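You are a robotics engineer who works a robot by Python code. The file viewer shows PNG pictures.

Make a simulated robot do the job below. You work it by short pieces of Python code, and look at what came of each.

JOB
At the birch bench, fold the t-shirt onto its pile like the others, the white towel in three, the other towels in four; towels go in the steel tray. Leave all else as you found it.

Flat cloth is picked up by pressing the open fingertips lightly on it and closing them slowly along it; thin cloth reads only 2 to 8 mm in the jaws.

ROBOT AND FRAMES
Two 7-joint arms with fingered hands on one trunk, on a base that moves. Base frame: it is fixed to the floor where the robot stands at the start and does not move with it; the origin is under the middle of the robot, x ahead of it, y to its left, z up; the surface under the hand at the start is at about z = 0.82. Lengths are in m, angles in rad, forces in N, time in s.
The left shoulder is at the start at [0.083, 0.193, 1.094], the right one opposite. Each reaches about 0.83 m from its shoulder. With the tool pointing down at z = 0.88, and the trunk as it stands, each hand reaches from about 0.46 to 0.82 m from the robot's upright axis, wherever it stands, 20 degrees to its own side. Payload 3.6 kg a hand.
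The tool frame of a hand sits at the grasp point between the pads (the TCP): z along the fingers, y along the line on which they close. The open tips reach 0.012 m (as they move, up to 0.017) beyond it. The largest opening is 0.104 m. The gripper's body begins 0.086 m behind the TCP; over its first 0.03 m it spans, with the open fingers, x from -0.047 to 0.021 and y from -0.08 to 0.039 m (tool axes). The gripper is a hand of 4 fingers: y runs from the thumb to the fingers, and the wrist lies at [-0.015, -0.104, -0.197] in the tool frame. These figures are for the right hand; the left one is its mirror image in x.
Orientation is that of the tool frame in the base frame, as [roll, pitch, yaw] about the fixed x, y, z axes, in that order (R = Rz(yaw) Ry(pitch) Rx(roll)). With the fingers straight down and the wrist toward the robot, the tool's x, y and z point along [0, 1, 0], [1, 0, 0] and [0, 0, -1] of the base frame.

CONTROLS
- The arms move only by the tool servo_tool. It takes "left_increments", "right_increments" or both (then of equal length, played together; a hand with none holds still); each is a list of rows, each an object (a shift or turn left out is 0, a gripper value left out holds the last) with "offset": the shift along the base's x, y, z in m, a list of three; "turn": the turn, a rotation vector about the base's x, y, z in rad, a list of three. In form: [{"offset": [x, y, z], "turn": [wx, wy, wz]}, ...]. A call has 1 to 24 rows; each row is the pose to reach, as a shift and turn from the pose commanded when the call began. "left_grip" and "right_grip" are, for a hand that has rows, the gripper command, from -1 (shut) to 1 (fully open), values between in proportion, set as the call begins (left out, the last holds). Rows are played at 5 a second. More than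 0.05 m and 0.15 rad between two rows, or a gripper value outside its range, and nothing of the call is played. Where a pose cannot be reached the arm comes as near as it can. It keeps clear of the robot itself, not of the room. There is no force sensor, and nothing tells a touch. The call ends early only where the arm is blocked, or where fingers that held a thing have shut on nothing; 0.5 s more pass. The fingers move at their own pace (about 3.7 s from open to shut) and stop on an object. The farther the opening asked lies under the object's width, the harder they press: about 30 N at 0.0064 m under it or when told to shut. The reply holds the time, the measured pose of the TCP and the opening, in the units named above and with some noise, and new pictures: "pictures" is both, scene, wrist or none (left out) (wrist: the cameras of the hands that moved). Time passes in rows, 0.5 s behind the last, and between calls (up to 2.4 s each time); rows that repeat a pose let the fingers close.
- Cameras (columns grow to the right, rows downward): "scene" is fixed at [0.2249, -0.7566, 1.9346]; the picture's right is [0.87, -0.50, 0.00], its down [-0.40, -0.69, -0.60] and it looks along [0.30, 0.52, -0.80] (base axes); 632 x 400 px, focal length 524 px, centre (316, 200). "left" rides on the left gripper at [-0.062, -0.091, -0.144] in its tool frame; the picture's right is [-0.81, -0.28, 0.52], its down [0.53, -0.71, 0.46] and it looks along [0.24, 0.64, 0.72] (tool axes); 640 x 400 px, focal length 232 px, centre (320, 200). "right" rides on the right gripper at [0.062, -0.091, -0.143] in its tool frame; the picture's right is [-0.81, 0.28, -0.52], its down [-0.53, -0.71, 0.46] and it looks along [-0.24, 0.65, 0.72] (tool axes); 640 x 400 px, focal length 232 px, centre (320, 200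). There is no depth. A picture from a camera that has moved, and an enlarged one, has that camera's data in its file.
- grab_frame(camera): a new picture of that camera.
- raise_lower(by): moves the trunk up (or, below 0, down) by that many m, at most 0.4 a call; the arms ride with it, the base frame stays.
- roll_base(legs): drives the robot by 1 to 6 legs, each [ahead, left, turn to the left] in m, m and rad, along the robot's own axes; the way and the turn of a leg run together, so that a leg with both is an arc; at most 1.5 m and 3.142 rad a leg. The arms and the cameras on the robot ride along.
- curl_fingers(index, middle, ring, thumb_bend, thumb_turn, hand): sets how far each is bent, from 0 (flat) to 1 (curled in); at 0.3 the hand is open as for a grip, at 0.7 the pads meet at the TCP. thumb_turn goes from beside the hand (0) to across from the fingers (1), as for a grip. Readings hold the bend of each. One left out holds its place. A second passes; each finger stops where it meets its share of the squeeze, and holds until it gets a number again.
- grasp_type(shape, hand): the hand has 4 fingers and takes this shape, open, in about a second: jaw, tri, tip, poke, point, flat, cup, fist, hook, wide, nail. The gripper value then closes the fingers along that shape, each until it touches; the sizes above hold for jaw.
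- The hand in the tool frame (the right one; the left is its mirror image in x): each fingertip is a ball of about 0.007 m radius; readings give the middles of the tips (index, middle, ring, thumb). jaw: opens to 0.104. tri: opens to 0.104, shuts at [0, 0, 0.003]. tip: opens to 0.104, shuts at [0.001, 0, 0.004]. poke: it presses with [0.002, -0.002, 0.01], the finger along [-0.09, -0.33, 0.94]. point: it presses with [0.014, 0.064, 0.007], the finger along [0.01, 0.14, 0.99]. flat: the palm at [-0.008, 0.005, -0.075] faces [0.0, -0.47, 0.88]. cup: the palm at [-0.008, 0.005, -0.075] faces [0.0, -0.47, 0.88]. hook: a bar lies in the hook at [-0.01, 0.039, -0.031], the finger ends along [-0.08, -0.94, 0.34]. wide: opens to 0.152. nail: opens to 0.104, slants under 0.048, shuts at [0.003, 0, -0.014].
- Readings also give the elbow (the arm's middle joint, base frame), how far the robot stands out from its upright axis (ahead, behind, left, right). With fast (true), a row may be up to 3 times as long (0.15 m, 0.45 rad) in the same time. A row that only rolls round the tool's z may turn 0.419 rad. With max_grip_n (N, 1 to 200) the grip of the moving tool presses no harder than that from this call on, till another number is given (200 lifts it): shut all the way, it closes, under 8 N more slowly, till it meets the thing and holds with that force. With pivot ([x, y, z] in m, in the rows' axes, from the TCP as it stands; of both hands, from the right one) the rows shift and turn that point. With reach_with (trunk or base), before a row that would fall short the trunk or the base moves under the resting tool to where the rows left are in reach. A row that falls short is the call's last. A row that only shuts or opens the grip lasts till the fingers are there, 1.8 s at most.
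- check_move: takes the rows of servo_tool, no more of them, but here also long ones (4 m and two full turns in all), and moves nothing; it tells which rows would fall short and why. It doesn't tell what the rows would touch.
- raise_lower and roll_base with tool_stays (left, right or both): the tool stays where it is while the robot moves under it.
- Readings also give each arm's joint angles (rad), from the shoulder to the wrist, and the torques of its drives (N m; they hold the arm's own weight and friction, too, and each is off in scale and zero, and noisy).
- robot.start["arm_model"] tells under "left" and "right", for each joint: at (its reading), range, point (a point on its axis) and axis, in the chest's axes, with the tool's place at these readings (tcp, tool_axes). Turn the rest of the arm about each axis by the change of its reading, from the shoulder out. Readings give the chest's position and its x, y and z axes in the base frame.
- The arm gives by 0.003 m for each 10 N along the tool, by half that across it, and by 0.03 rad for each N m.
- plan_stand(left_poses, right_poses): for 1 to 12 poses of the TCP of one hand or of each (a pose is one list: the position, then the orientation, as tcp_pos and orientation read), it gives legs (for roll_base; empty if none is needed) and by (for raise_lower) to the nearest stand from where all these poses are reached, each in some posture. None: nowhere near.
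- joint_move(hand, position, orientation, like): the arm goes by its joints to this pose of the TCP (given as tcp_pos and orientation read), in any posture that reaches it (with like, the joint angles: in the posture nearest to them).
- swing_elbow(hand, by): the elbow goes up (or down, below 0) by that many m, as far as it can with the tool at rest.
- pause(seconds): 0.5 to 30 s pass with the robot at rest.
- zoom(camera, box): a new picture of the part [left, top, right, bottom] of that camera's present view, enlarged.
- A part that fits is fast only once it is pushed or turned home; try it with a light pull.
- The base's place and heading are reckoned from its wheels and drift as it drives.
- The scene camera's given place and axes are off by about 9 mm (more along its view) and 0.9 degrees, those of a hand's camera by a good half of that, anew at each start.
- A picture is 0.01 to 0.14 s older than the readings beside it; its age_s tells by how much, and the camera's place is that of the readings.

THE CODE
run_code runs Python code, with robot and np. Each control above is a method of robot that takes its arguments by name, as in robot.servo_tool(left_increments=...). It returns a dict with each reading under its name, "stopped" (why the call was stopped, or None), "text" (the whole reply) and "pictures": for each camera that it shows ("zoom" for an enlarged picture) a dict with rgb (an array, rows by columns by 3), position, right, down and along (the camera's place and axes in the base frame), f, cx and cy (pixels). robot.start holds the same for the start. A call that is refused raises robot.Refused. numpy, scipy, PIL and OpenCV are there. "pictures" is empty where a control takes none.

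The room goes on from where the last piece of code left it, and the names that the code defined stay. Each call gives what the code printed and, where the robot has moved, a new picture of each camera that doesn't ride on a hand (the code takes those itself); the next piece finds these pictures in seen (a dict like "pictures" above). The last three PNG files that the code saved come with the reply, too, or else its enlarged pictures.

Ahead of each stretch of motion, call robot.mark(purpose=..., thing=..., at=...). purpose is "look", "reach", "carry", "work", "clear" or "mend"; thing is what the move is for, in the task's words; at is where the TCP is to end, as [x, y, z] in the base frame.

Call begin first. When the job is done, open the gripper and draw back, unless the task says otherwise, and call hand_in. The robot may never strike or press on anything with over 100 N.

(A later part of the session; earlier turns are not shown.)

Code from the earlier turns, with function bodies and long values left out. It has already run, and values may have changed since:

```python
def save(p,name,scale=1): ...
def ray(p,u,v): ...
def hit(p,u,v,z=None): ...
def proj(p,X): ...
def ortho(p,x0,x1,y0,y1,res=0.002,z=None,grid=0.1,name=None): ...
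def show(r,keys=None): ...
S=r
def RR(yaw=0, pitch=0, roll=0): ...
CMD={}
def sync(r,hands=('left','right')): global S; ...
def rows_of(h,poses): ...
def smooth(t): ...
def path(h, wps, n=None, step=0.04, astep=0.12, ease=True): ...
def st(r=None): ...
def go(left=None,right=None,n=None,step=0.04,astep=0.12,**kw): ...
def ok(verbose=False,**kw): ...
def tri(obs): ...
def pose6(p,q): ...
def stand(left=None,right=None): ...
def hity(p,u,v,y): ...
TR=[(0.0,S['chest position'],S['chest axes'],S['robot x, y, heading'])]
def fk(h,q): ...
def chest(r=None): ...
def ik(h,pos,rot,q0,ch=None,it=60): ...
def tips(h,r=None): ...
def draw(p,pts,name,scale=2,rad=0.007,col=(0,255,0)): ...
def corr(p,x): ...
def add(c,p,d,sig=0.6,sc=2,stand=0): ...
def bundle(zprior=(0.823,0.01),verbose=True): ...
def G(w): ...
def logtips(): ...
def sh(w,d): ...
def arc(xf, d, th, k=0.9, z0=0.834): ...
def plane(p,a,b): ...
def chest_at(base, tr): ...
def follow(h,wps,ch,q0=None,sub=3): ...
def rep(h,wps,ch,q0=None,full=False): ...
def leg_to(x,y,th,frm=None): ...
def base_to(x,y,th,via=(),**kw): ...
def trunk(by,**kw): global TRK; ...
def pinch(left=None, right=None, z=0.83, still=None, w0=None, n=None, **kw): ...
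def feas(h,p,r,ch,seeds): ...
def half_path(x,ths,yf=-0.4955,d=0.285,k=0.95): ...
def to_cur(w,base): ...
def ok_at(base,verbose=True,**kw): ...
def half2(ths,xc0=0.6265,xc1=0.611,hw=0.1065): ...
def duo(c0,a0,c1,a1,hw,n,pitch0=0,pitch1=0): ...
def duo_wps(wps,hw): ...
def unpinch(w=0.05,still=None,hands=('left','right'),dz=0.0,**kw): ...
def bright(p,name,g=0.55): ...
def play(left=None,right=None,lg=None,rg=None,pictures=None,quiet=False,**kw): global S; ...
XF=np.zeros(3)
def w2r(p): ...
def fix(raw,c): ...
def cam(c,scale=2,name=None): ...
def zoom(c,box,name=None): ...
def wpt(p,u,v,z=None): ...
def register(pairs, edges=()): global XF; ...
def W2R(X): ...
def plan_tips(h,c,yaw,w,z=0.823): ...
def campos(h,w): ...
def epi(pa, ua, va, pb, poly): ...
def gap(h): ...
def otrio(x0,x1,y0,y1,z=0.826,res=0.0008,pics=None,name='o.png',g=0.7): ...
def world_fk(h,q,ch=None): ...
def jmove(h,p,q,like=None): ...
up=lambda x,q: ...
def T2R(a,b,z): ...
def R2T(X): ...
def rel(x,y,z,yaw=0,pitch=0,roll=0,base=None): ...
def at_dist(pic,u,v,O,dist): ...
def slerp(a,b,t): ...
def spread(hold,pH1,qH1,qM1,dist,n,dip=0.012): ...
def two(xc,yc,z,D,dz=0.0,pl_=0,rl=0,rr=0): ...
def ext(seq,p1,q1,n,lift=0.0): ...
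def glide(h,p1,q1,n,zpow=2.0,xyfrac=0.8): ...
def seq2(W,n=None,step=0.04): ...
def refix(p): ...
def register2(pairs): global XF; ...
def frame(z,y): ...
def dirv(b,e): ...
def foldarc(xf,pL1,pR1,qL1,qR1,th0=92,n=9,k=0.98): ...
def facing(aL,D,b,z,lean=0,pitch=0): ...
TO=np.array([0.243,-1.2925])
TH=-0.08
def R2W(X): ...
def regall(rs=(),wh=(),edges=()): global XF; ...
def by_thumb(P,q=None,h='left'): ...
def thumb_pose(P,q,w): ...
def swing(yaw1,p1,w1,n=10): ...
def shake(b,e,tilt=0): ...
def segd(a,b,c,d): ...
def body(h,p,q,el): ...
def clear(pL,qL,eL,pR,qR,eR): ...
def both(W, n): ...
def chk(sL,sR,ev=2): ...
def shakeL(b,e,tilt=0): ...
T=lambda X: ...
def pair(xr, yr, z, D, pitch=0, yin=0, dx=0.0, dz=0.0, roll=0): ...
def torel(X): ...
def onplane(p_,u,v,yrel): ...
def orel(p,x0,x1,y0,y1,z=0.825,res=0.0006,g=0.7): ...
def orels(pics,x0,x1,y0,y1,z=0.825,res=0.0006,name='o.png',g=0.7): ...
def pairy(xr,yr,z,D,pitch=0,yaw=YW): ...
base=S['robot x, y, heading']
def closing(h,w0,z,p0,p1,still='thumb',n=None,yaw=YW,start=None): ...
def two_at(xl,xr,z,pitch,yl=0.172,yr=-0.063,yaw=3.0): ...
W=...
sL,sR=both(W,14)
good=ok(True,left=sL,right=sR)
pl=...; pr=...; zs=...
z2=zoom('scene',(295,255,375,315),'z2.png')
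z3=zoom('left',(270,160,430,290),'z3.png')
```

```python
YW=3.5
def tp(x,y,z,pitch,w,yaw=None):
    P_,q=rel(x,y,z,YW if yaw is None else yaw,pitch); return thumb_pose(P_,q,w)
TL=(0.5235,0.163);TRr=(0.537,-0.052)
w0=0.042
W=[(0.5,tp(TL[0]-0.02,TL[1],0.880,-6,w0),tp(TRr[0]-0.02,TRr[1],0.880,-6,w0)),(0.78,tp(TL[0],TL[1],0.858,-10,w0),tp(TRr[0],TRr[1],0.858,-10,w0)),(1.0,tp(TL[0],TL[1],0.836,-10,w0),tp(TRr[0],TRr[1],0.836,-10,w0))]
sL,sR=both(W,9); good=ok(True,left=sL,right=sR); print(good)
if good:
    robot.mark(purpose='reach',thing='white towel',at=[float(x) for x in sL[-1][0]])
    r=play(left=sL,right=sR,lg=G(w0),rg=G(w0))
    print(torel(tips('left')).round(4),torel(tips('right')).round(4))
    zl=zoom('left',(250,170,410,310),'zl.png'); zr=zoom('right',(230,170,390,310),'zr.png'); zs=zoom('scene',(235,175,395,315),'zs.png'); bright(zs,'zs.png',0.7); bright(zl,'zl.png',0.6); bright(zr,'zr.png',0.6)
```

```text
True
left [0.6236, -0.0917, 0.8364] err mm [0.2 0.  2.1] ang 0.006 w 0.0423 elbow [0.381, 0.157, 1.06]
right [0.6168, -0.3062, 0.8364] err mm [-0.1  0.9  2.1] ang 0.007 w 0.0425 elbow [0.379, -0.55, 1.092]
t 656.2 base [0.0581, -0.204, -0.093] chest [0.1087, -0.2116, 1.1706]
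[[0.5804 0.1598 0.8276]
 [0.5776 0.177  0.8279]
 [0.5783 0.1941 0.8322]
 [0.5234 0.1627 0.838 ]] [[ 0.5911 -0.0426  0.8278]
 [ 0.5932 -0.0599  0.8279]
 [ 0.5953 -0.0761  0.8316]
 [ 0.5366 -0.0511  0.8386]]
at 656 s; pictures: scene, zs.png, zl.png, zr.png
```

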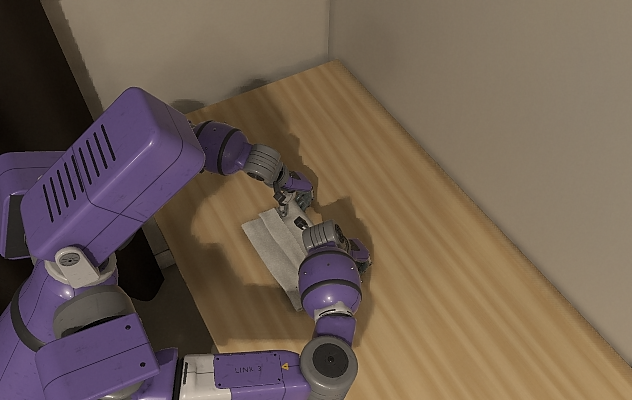

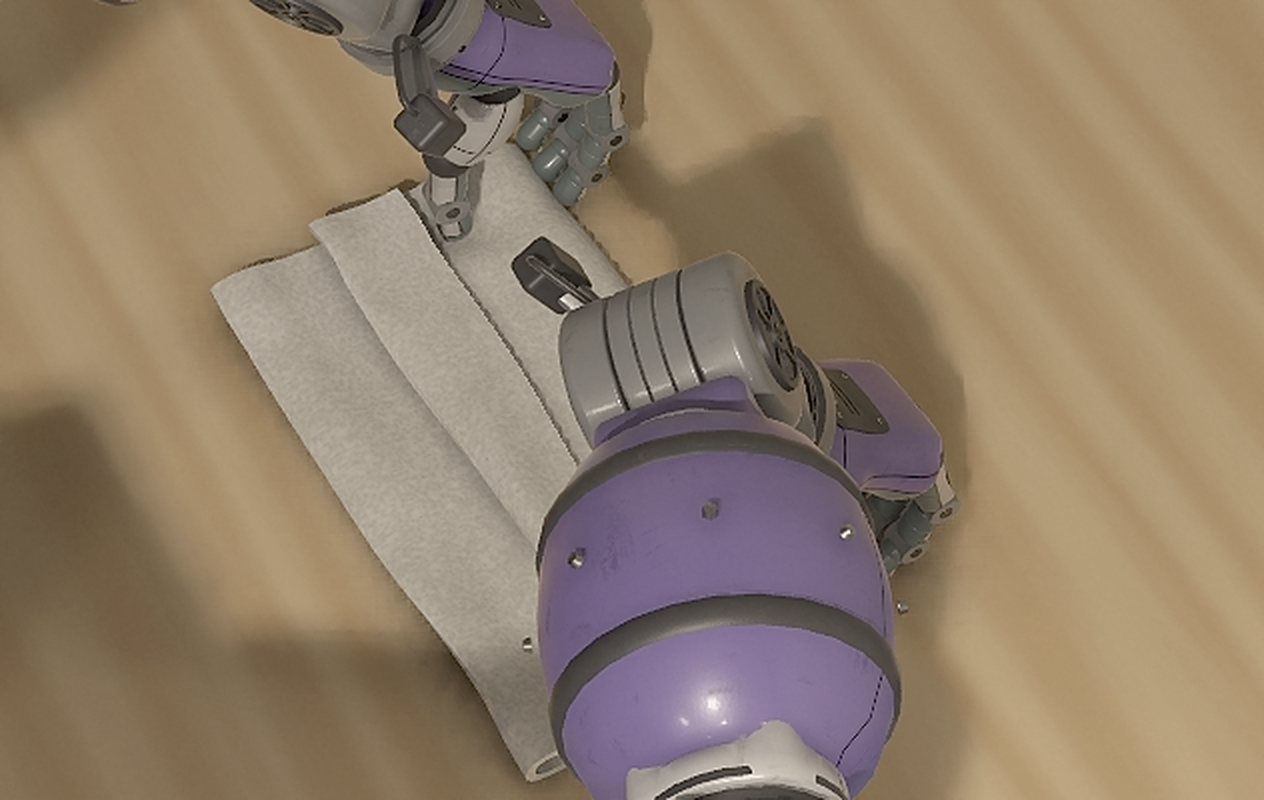

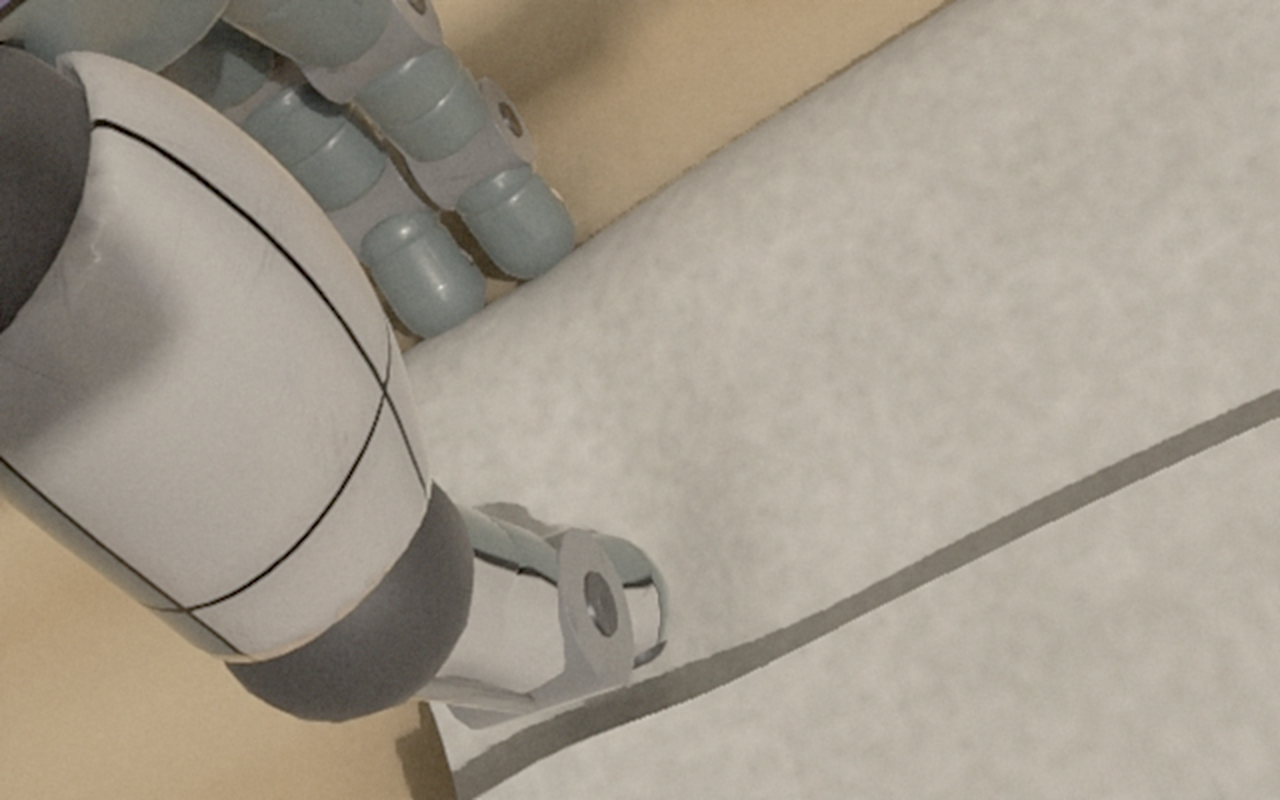

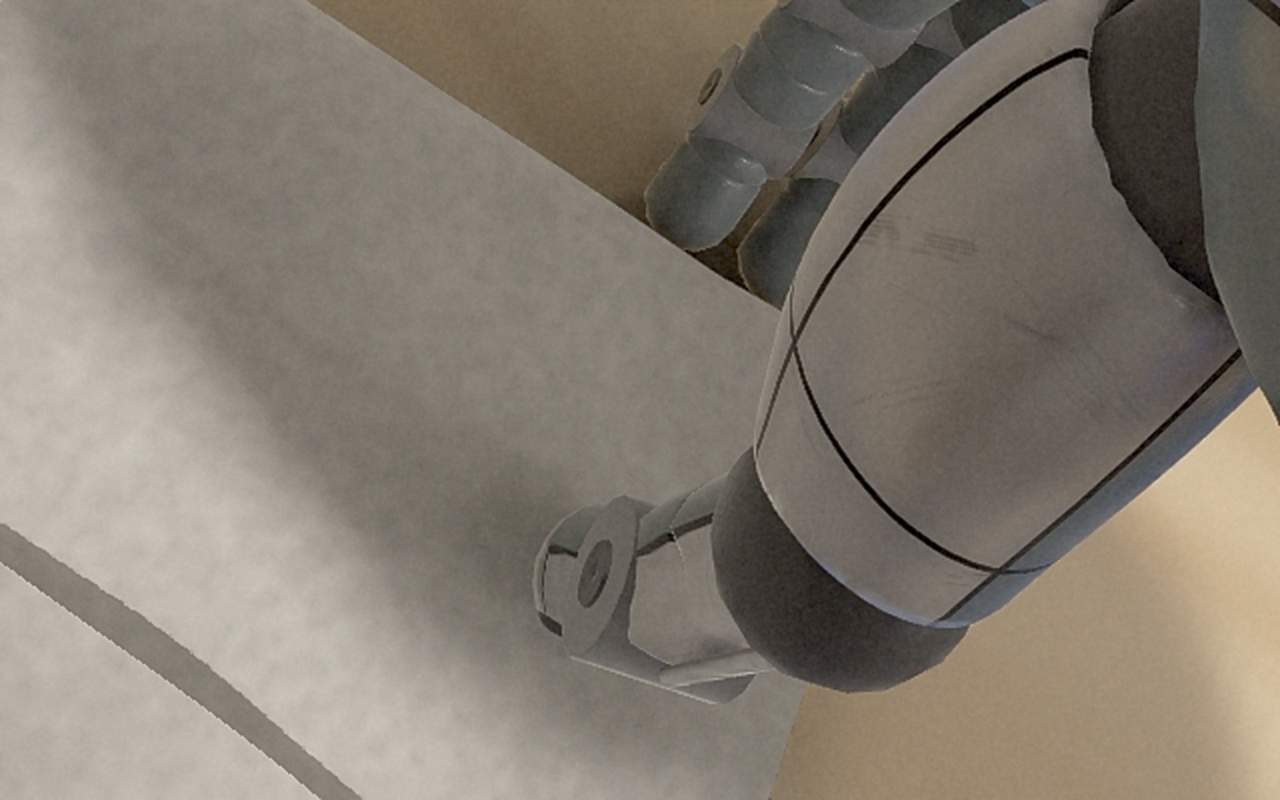

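```python
cL=[];cR=[]
for k in range(1,11):
    w=max(0.008,w0-0.0056*k); zt=0.836+0.002*min(1,max(0,(0.02-w)/0.012))
    zf=0.8262+max(0,(0.032-w)/0.024)*0.010
    pit=np.degrees(np.arcsin((zf-zt+0.0004)/(w+0.0145))); pit=max(pit,-12)
    cL.append(tp(TL[0],TL[1],zt,pit,w)); cR.append(tp(TRr[0],TRr[1],zt,pit,w)); print(round(w,4),round(pit,1),torel(cL[-1][0]).round(4))
good=ok(True,left=cL,right=cR)
if good:
    r=play(left=cL,right=cR,lg=-1,rg=-1,max_grip_n=15)
    print(gap('left'),gap('right'))
    zl=zoom('left',(250,170,410,310),'zl.png'); zr=zoom('right',(230,170,390,310),'zr.png'); zs=zoom('scene',(235,175,395,315),'zs.png'); bright(zs,'zs.png',0.7); bright(zl,'zl.png',0.6); bright(zr,'zr.png',0.6)
```

```text
0.0364 -10.6 [0.5497 0.1641 0.8346]
0.0308 -11.3 [0.5469 0.1639 0.835 ]
0.0252 -9.5 [0.5442 0.1638 0.8363]
0.0196 -7.2 [0.5414 0.1636 0.8377]
0.014 -5.8 [0.5386 0.1634 0.8394]
0.0084 -3.8 [0.5357 0.1632 0.8412]
0.008 -3.6 [0.5355 0.1632 0.8414]
0.008 -3.6 [0.5355 0.1632 0.8414]
0.008 -3.6 [0.5355 0.1632 0.8414]
0.008 -3.6 [0.5355 0.1632 0.8414]
left [0.6063, -0.0911, 0.8411] err mm [-0.2  0.1 -0.3] ang 0.007 w 0.007 elbow [0.365, 0.174, 1.057]
right [0.5996, -0.3056, 0.8421] err mm [-0.4  0.9  0.7] ang 0.007 w 0.0 elbow [0.369, -0.567, 1.093]
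t 658.7 base [0.0581, -0.204, -0.093] chest [0.1091, -0.2118, 1.1708]
[0.0284 0.0271 0.0276 0.0245] [0.0204 0.022  0.0199 0.0182]
at 659 s; pictures: scene, zs.png, zl.png, zr.png
```

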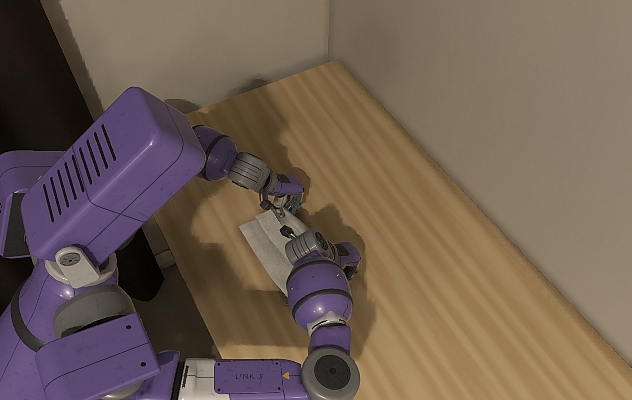

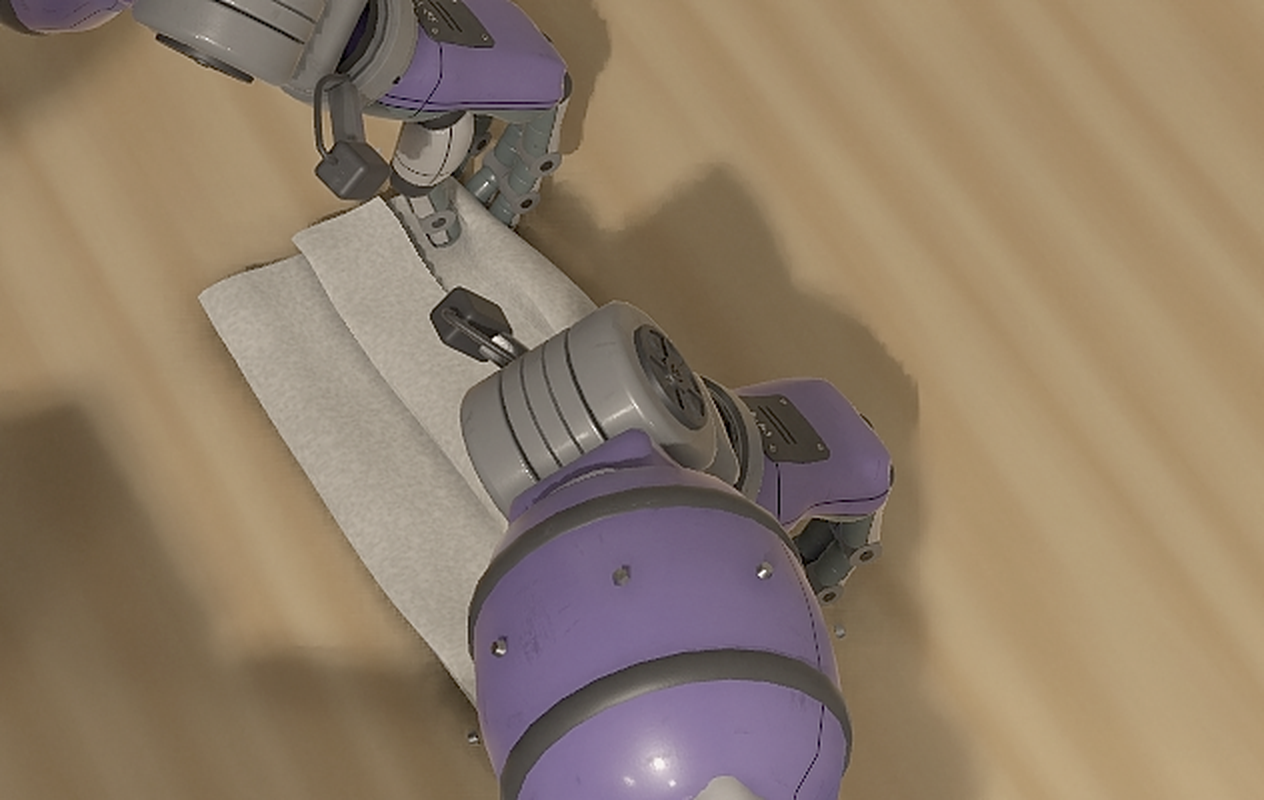

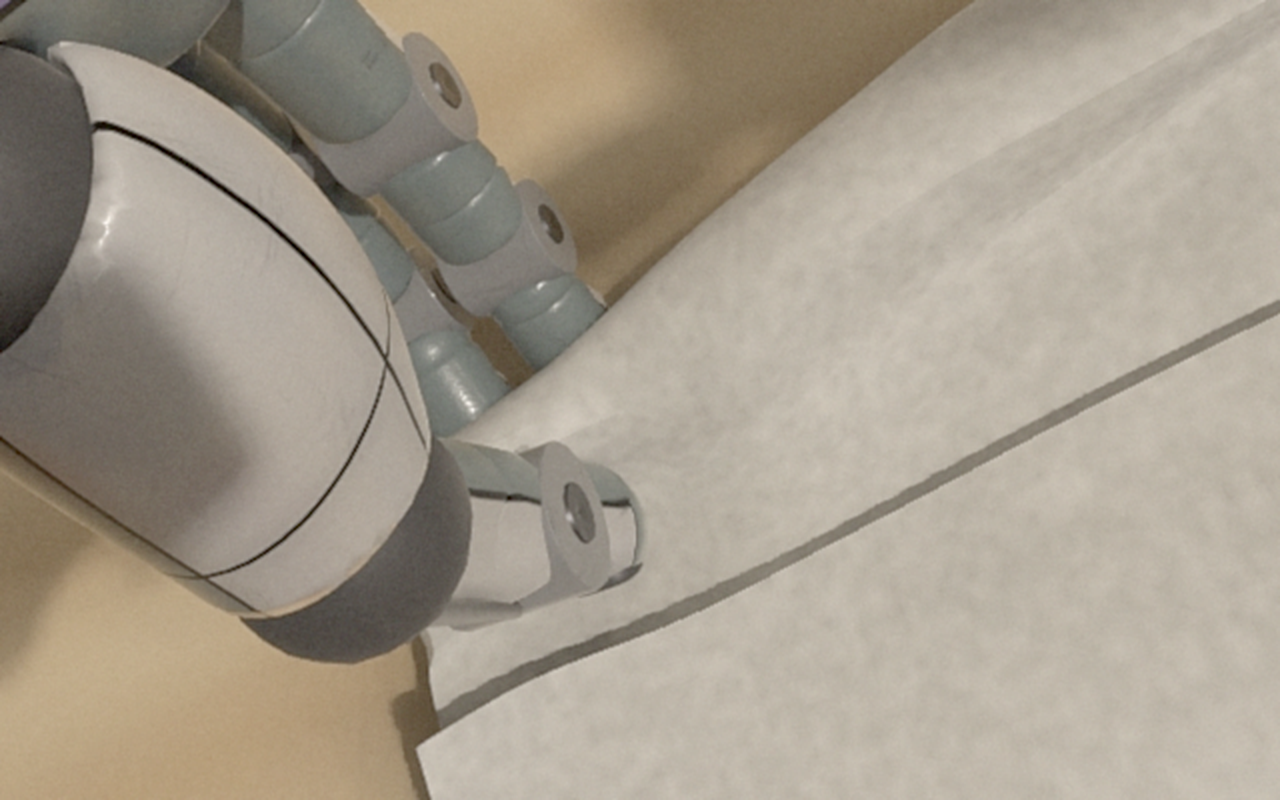

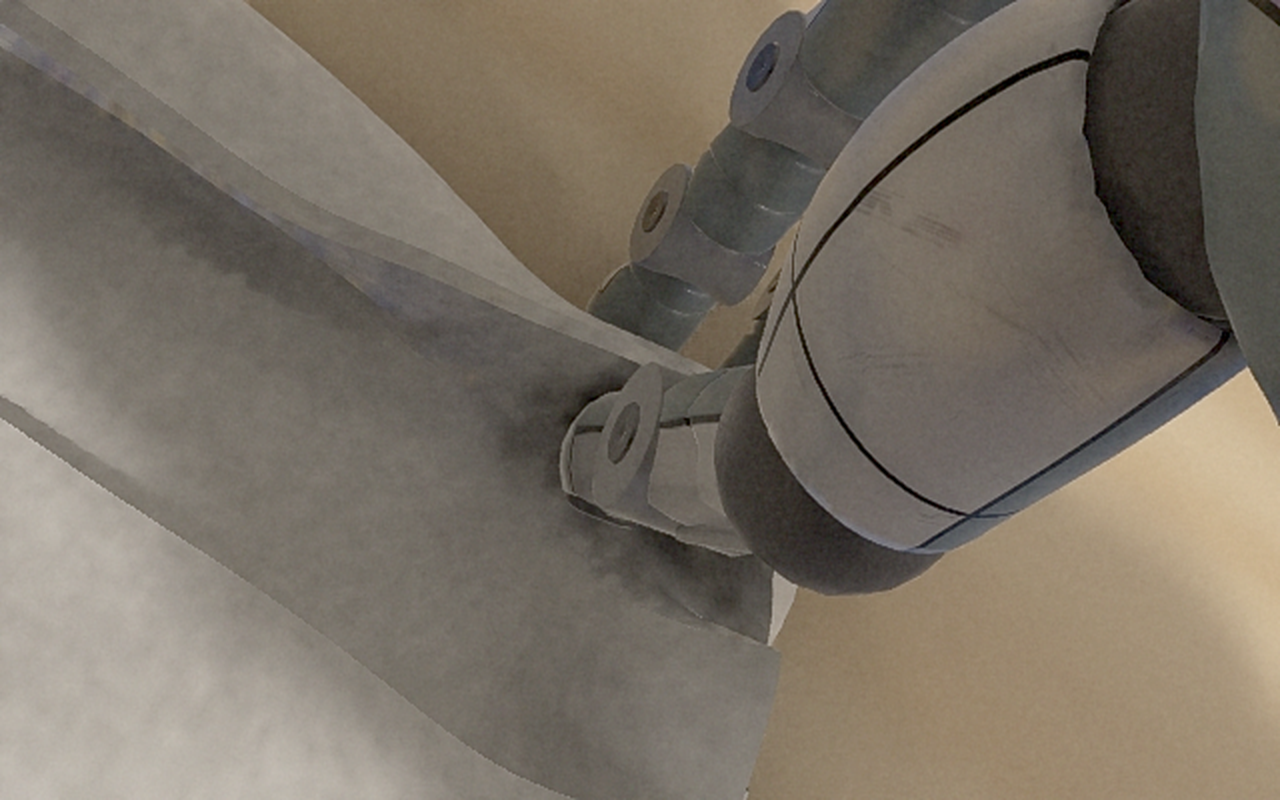

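```python
pL,qL=CMD['left'];pR,qR=CMD['right']
robot.mark(purpose='carry',thing='white towel',at=[float(x) for x in pL+[0,0,0.025]])
bk=np.array([-np.cos(base[2]),-np.sin(base[2]),0])
sL=[(pL+[0,0,dz]+bk*dz*0.15,qL) for dz in(0.008,0.017,0.026)]; sR=[(pR+[0,0,dz]+bk*dz*0.15,qR) for dz in(0.008,0.017,0.026)]
r=play(left=sL,right=sR); print(gap('left'),gap('right'))
pl=cam('left',2,'l.png'); pr=cam('right',2,'r.png'); zs=zoom('scene',(235,175,395,315),'zs.png'); bright(zs,'zs.png',0.7)
```

```text
left [0.6013, -0.0907, 0.8664] err mm [-1.3  0.1 -1. ] ang 0.007 w 0.0032 elbow [0.367, 0.179, 1.07]
right [0.5956, -0.3056, 0.8667] err mm [-0.5  0.6 -0.7] ang 0.004 w 0.0 elbow [0.369, -0.572, 1.103]
t 660.2 base [0.058, -0.204, -0.093] chest [0.1093, -0.2118, 1.171]
[0.0279 0.0264 0.0272 0.0237] [0.0199 0.0212 0.0191 0.0163]
at 660 s; pictures: scene, l.png, r.png, zs.png
```

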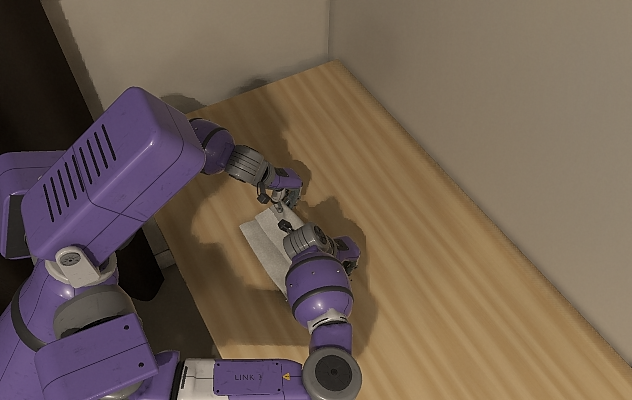

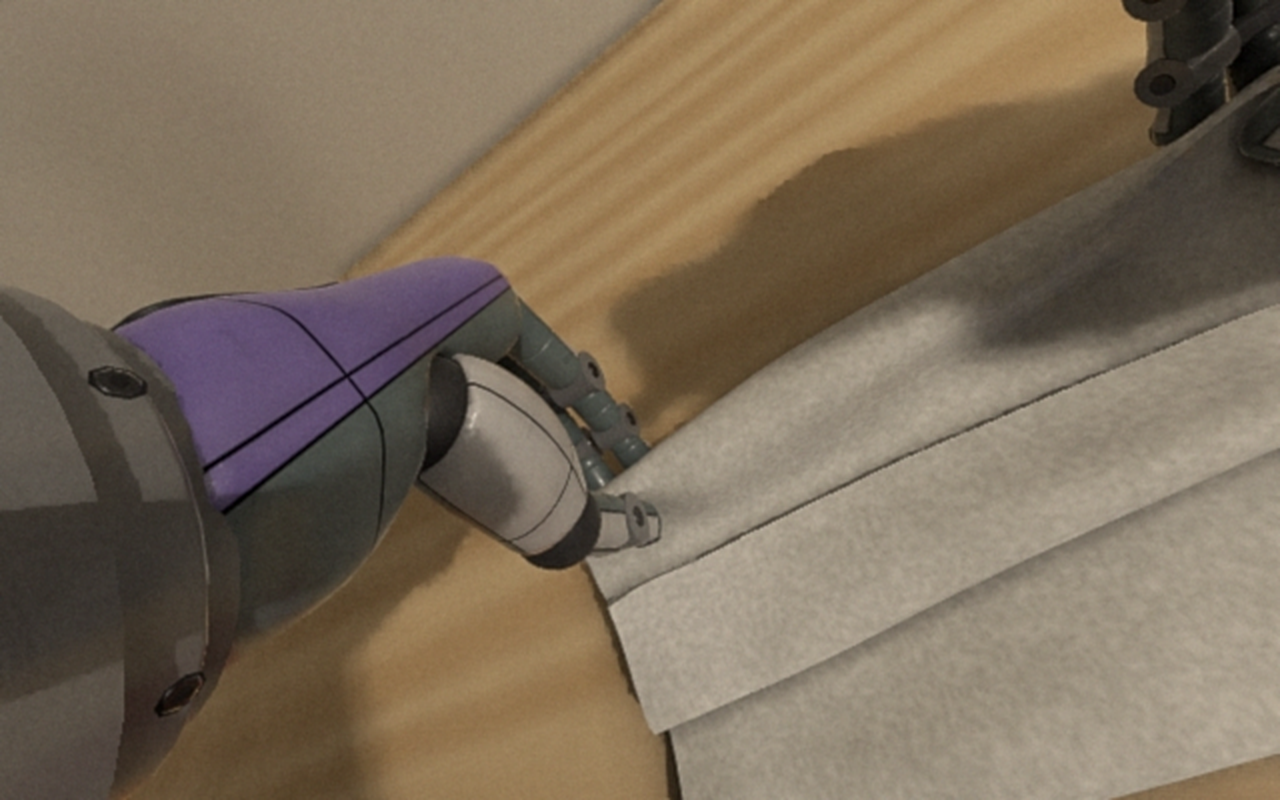

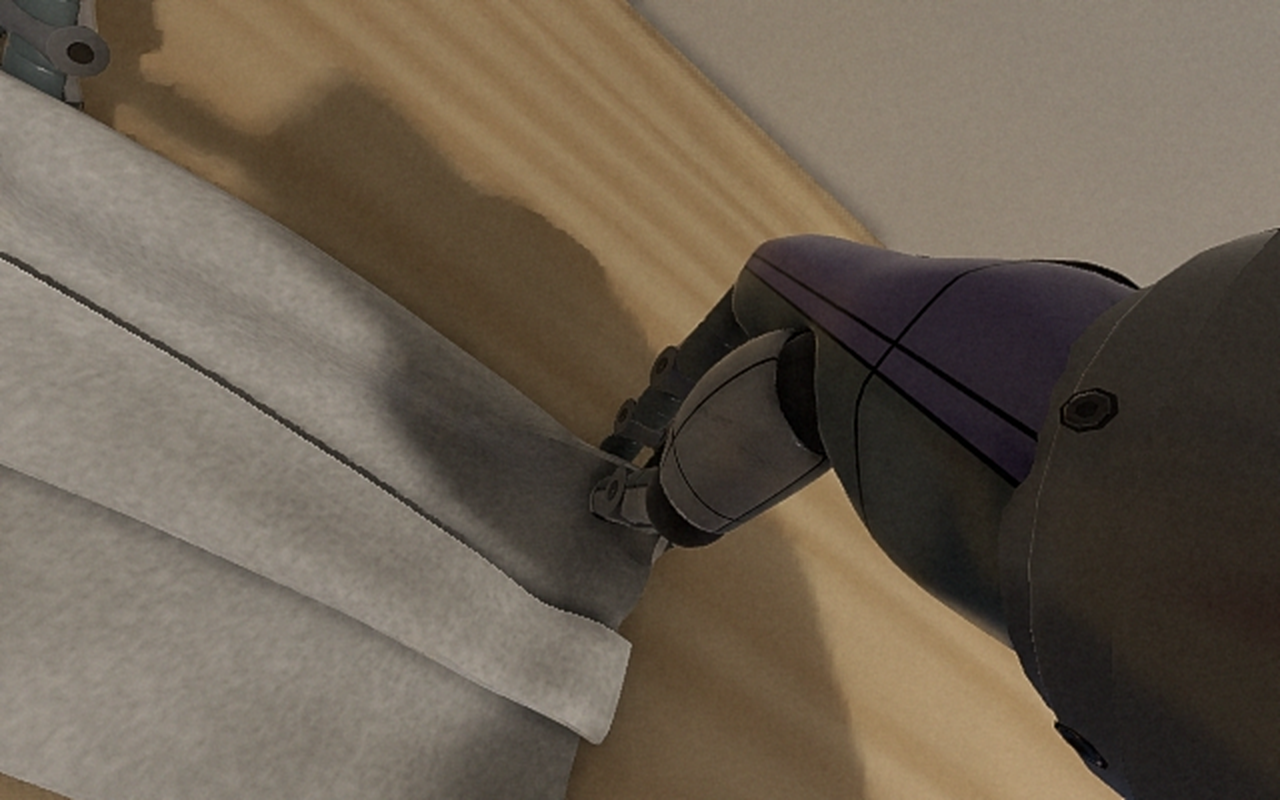

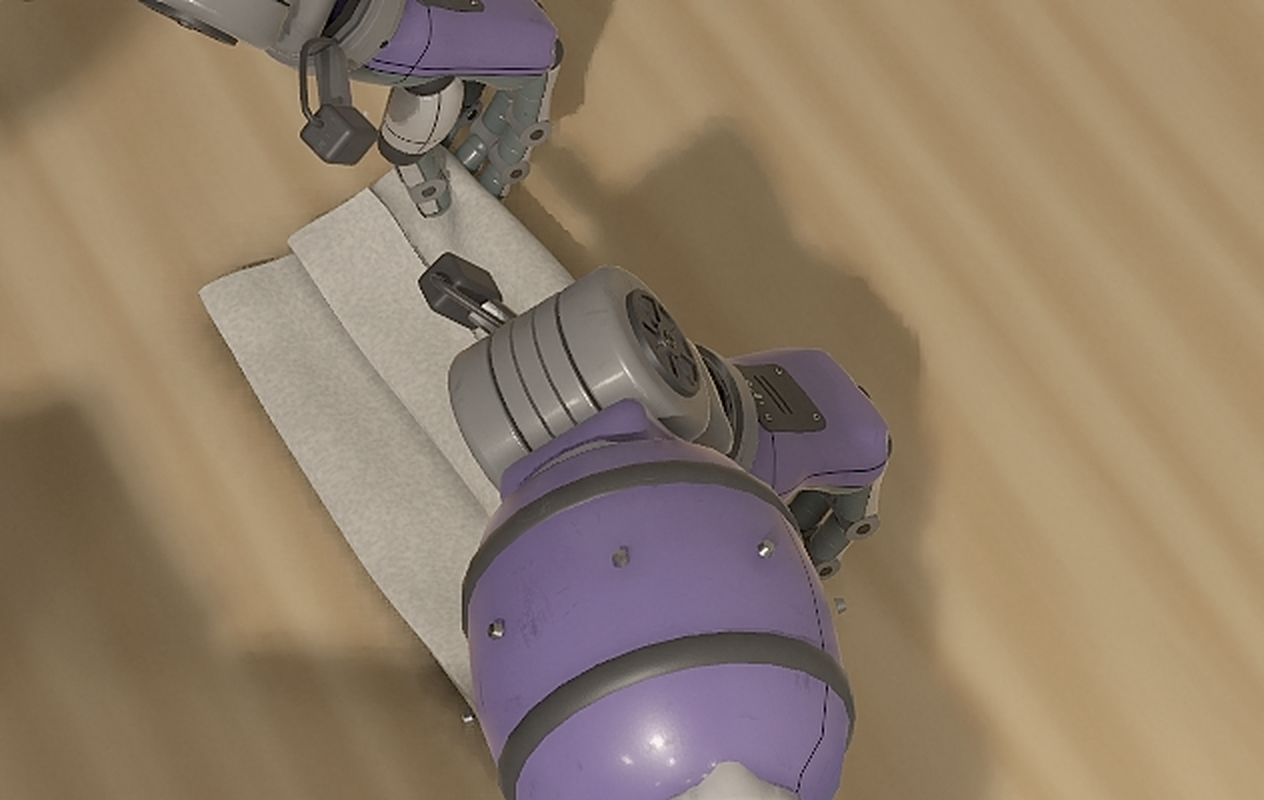

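```python
cL_,cR_=torel(CMD['left'][0]),torel(CMD['right'][0]); Dp=float(np.linalg.norm(cL_-cR_)); print(cL_,cR_,Dp)
yc=(cL_[1]+cR_[1])/2
W=[(0.3,*pairy(0.515,yc,0.92,Dp,-4,3.0)),(0.6,*pairy(0.49,yc-0.005,0.975,Dp+0.002,-2,2.0)),(1.0,*pairy(0.49,yc-0.02,1.06,Dp+0.002,2,0))]
sL,sR=both(W,11); good=ok(True,left=sL,right=sR); print(good)
if good:
    robot.mark(purpose='carry',thing='white towel',at=[float(x) for x in sL[-1][0]])
    r=play(left=sL,right=sR); print(gap('left'),gap('right'))
    pl=cam('left',2,'l.png'); pr=cam('right',2,'r.png'); zs=zoom('scene',(215,130,395,290),'zs.png'); bright(zs,'zs.png',0.7)
```

```text
[0.5317399  0.16324477 0.86735783] [ 0.5452399  -0.05175523  0.86735783] 0.2154234202680851
True
left [0.5584, -0.1058, 1.0594] err mm [-0.9 -0.1 -0.6] ang 0.009 w 0.0025 elbow [0.383, 0.18, 1.146]
right [0.5386, -0.3223, 1.0592] err mm [-0.5 -0.1 -0.8] ang 0.006 w 0.0 elbow [0.352, -0.6, 1.198]
t 663.1 base [0.058, -0.204, -0.093] chest [0.1093, -0.2118, 1.171]
[0.0262 0.0258 0.0254 0.0227] [0.0199 0.0212 0.0191 0.0163]
at 664 s; pictures: scene, l.png, r.png, zs.png
```

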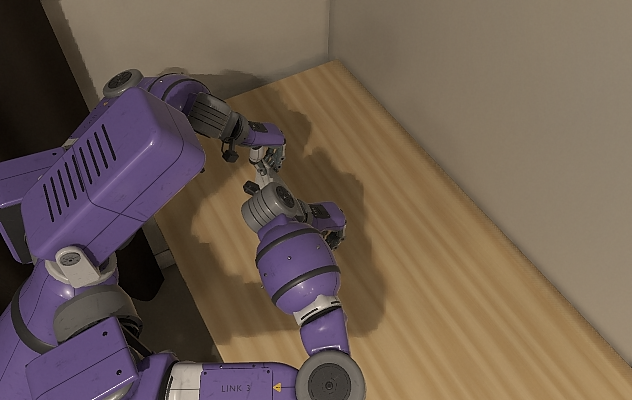

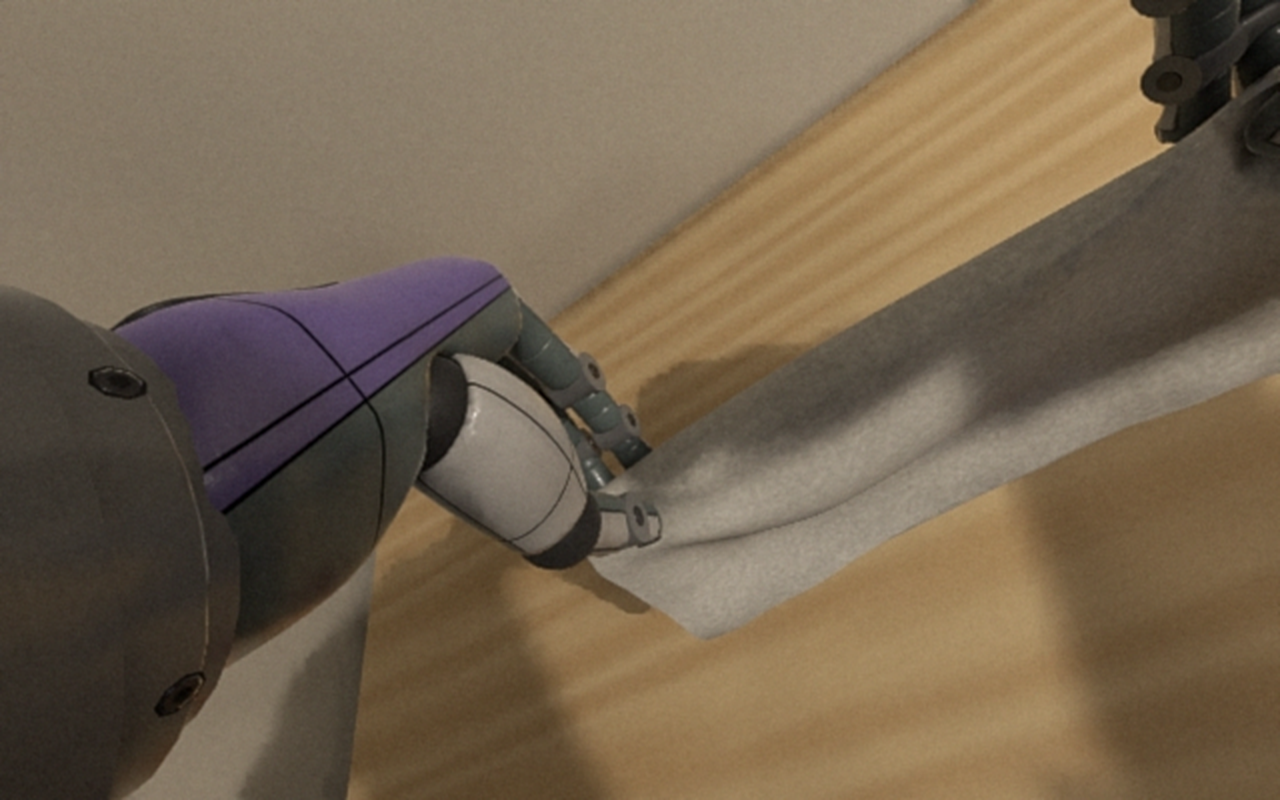

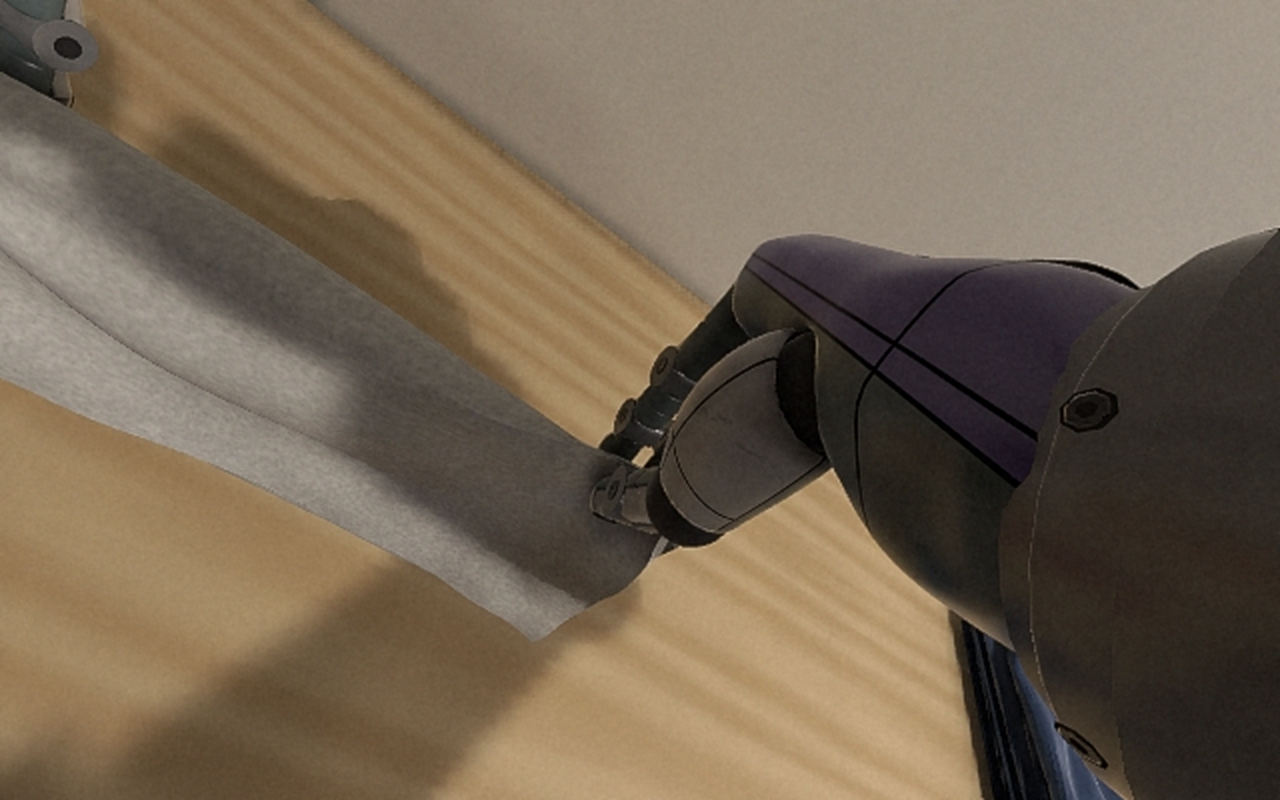

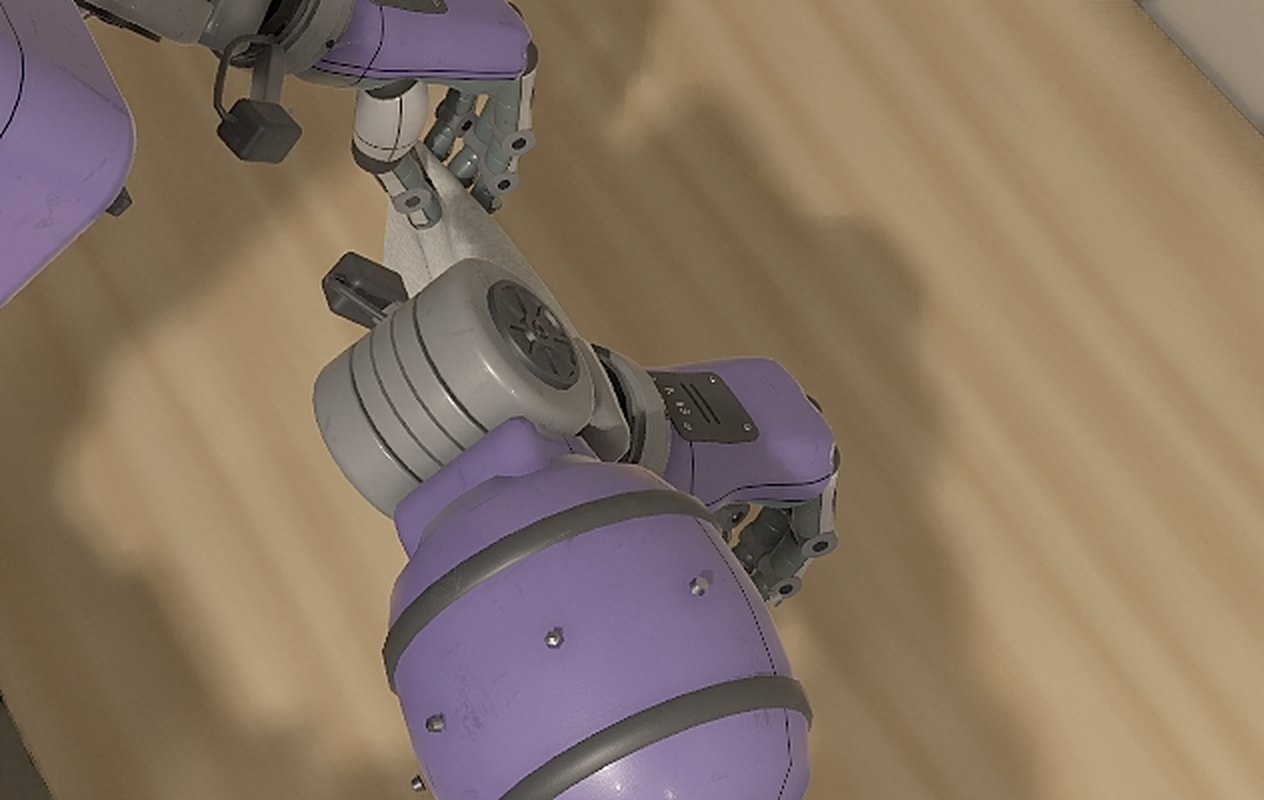

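```python
zl=zoom('left',(270,230,440,340),'zl.png'); zr=zoom('right',(200,230,370,340),'zr.png'); bright(zl,'zl.png',0.6); bright(zr,'zr.png',0.6)
for p_,u,v in((pl,707,639),(pr,539,641)):
    print([torel(hit(p_,u/2,v/2,z)).round(3).tolist() for z in (0.90,0.92,0.94,0.96)])
print(torel(CMD['left'][0]),torel(CMD['right'][0]))
```

```text
[[0.466, 0.194, 0.9], [0.461, 0.186, 0.92], [0.456, 0.179, 0.94], [0.451, 0.171, 0.96]]
[[0.46, -0.113, 0.9], [0.455, -0.107, 0.92], [0.451, -0.1, 0.94], [0.447, -0.094, 0.96]]
[0.49       0.14445648 1.06      ] [ 0.49       -0.07296694  1.06      ]
at 664 s; pictures: zl.png, zr.png
```

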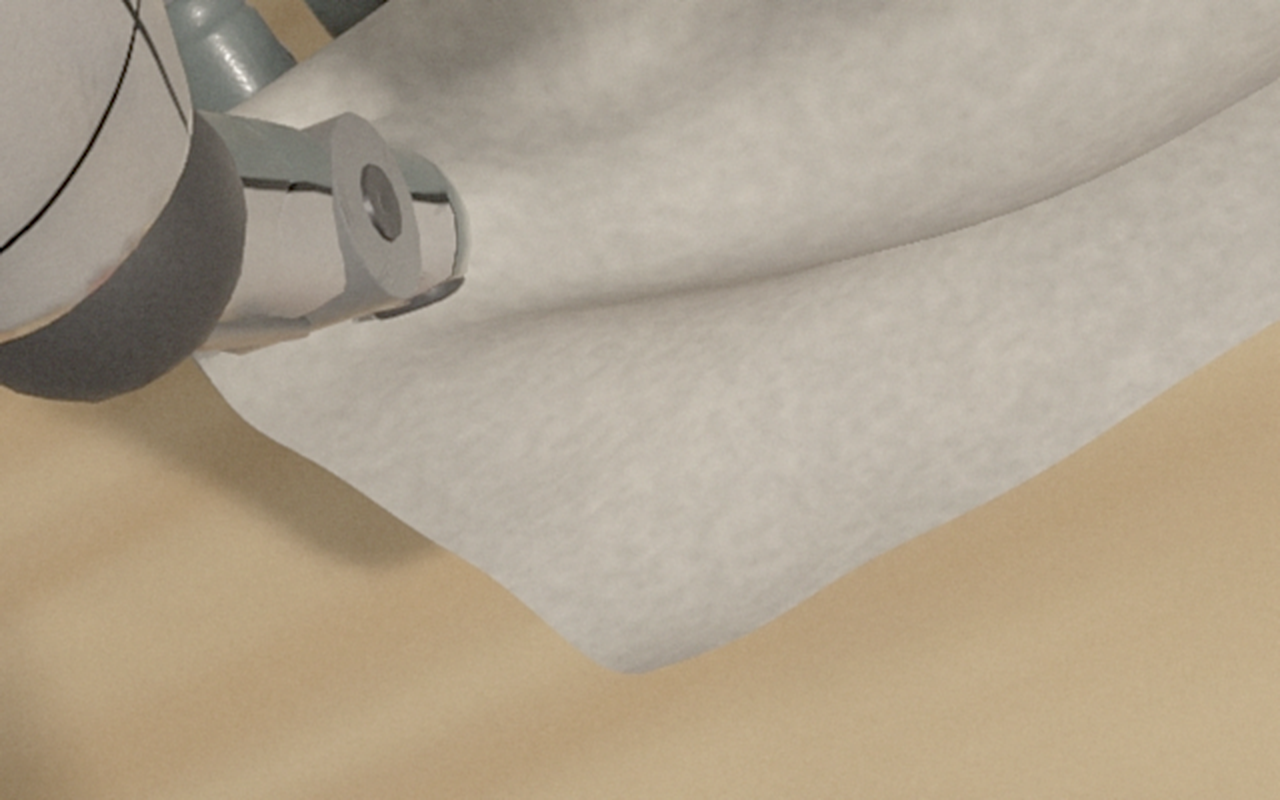

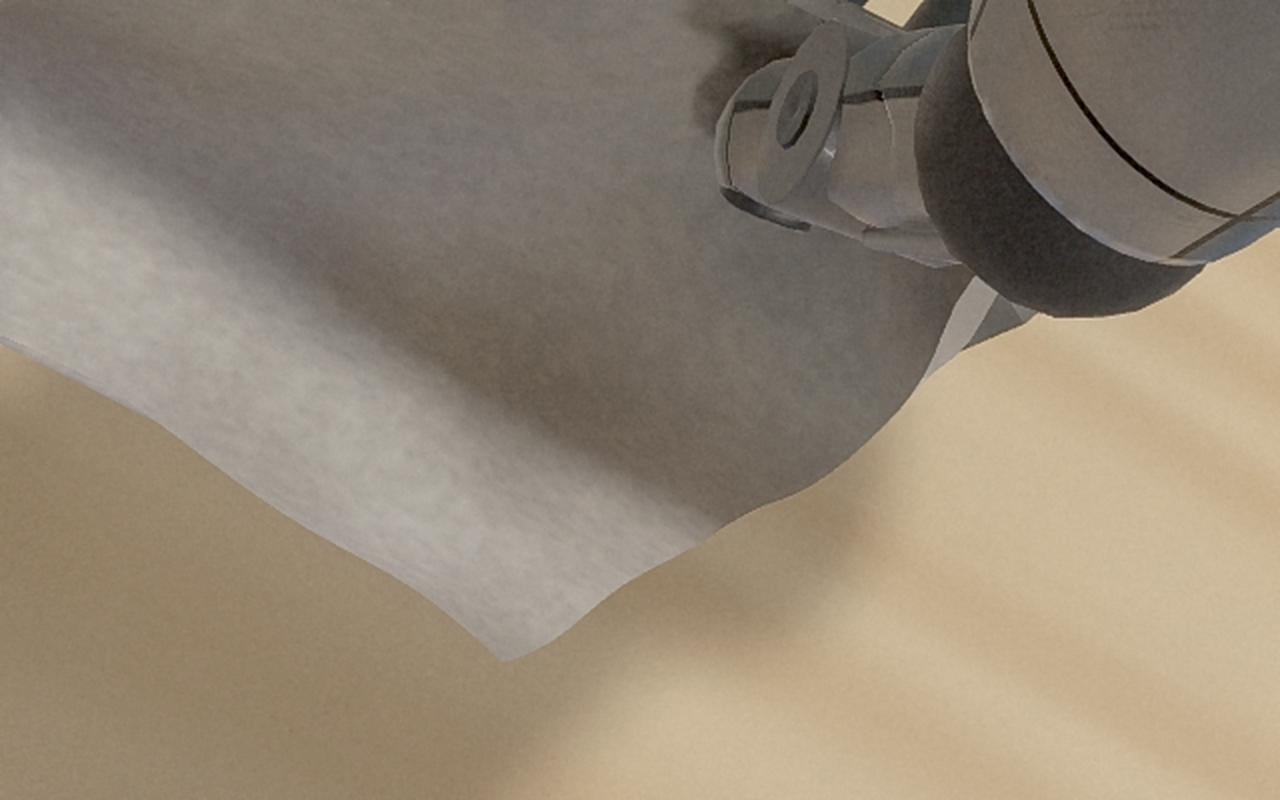

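```python
print({k:v for k,v in S.items() if 'stand' in k or 'out' in k or 'trunk' in k})
print(XF,TO,TH,R2W(np.array([*S['robot x, y, heading'][:2],0])), W2R(np.array([0.0,-1.43,0])))
print([(round(t[0],3),t[3]) for t in TR])
```

```text
{"left joints allow a turn about the tool's z of": [3.84, -2.269], "right joints allow a turn about the tool's z of": [2.269, -3.84], 'trunk travel left (down, up)': [-0.395, 0.141], 'stands out': [0.54, 0.26, 0.49, 0.43]}
[ 0.03713611 -0.00082351 -0.08090162] [ 0.243  -1.2925] -0.08 [ 0.03721503 -0.20082587  0.        ] [-0.07842705 -1.42614634  0.        ]
[(0.0, [0.0035, -0.4835, -0.005]), (0.15, [0.0035, -0.4835, -0.005]), (0.111, [0.0034, -0.5589, -0.003]), (0.181, [0.1977, -0.5179, -0.269]), (0.081, [0.1992, -0.0999, -0.68]), (0.197, [0.1957, -0.4754, -0.685]), (0.127, [0.0302, -1.0352, -0.013]), (0.07, [0.0581, -0.204, -0.093])]
at 664 s; pictures: none, as the robot has not moved
```

```python
Dp=0.2174
sL,sR=both([(1.0,*pairy(0.49,0.01,1.11,Dp,6,0))],4); good=ok(True,left=sL,right=sR); print(good)
robot.mark(purpose='carry',thing='white towel',at=[0.42,-1.47,1.11])
r=play(left=sL,right=sR)
r=base_to(-0.052,-1.385,-0.048)
print(gap('left'),gap('right'))
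pl=cam('left',2,'l.png'); pr=cam('right',2,'r.png')
```

```text
True
left [0.5562, -0.1315, 1.1094] err mm [-0.7 -0.2 -0.6] ang 0.005 w 0.0025 elbow [0.402, 0.156, 1.173]
right [0.5364, -0.3475, 1.1095] err mm [-0.3  0.3 -0.5] ang 0.006 w 0.0 elbow [0.332, -0.618, 1.221]
t 665.4 base [0.058, -0.204, -0.093] chest [0.1091, -0.2118, 1.1719]
left [0.4477, -1.2966, 1.1093] err mm [0. 0. 0.] ang 0.000 w 0.0025 elbow [0.283, -1.014, 1.173]
right [0.4347, -1.5135, 1.1095] err mm [0. 0. 0.] ang 0.000 w 0.0 elbow [0.24, -1.791, 1.221]
t 676.0 base [-0.0504, -1.3917, -0.056] chest [0.0032, -1.3925, 1.1719]
took 10.600000000000023
[0.0262 0.0258 0.0254 0.0227] [0.0191 0.0206 0.0181 0.0153]
at 677 s; pictures: scene, l.png, r.png
```

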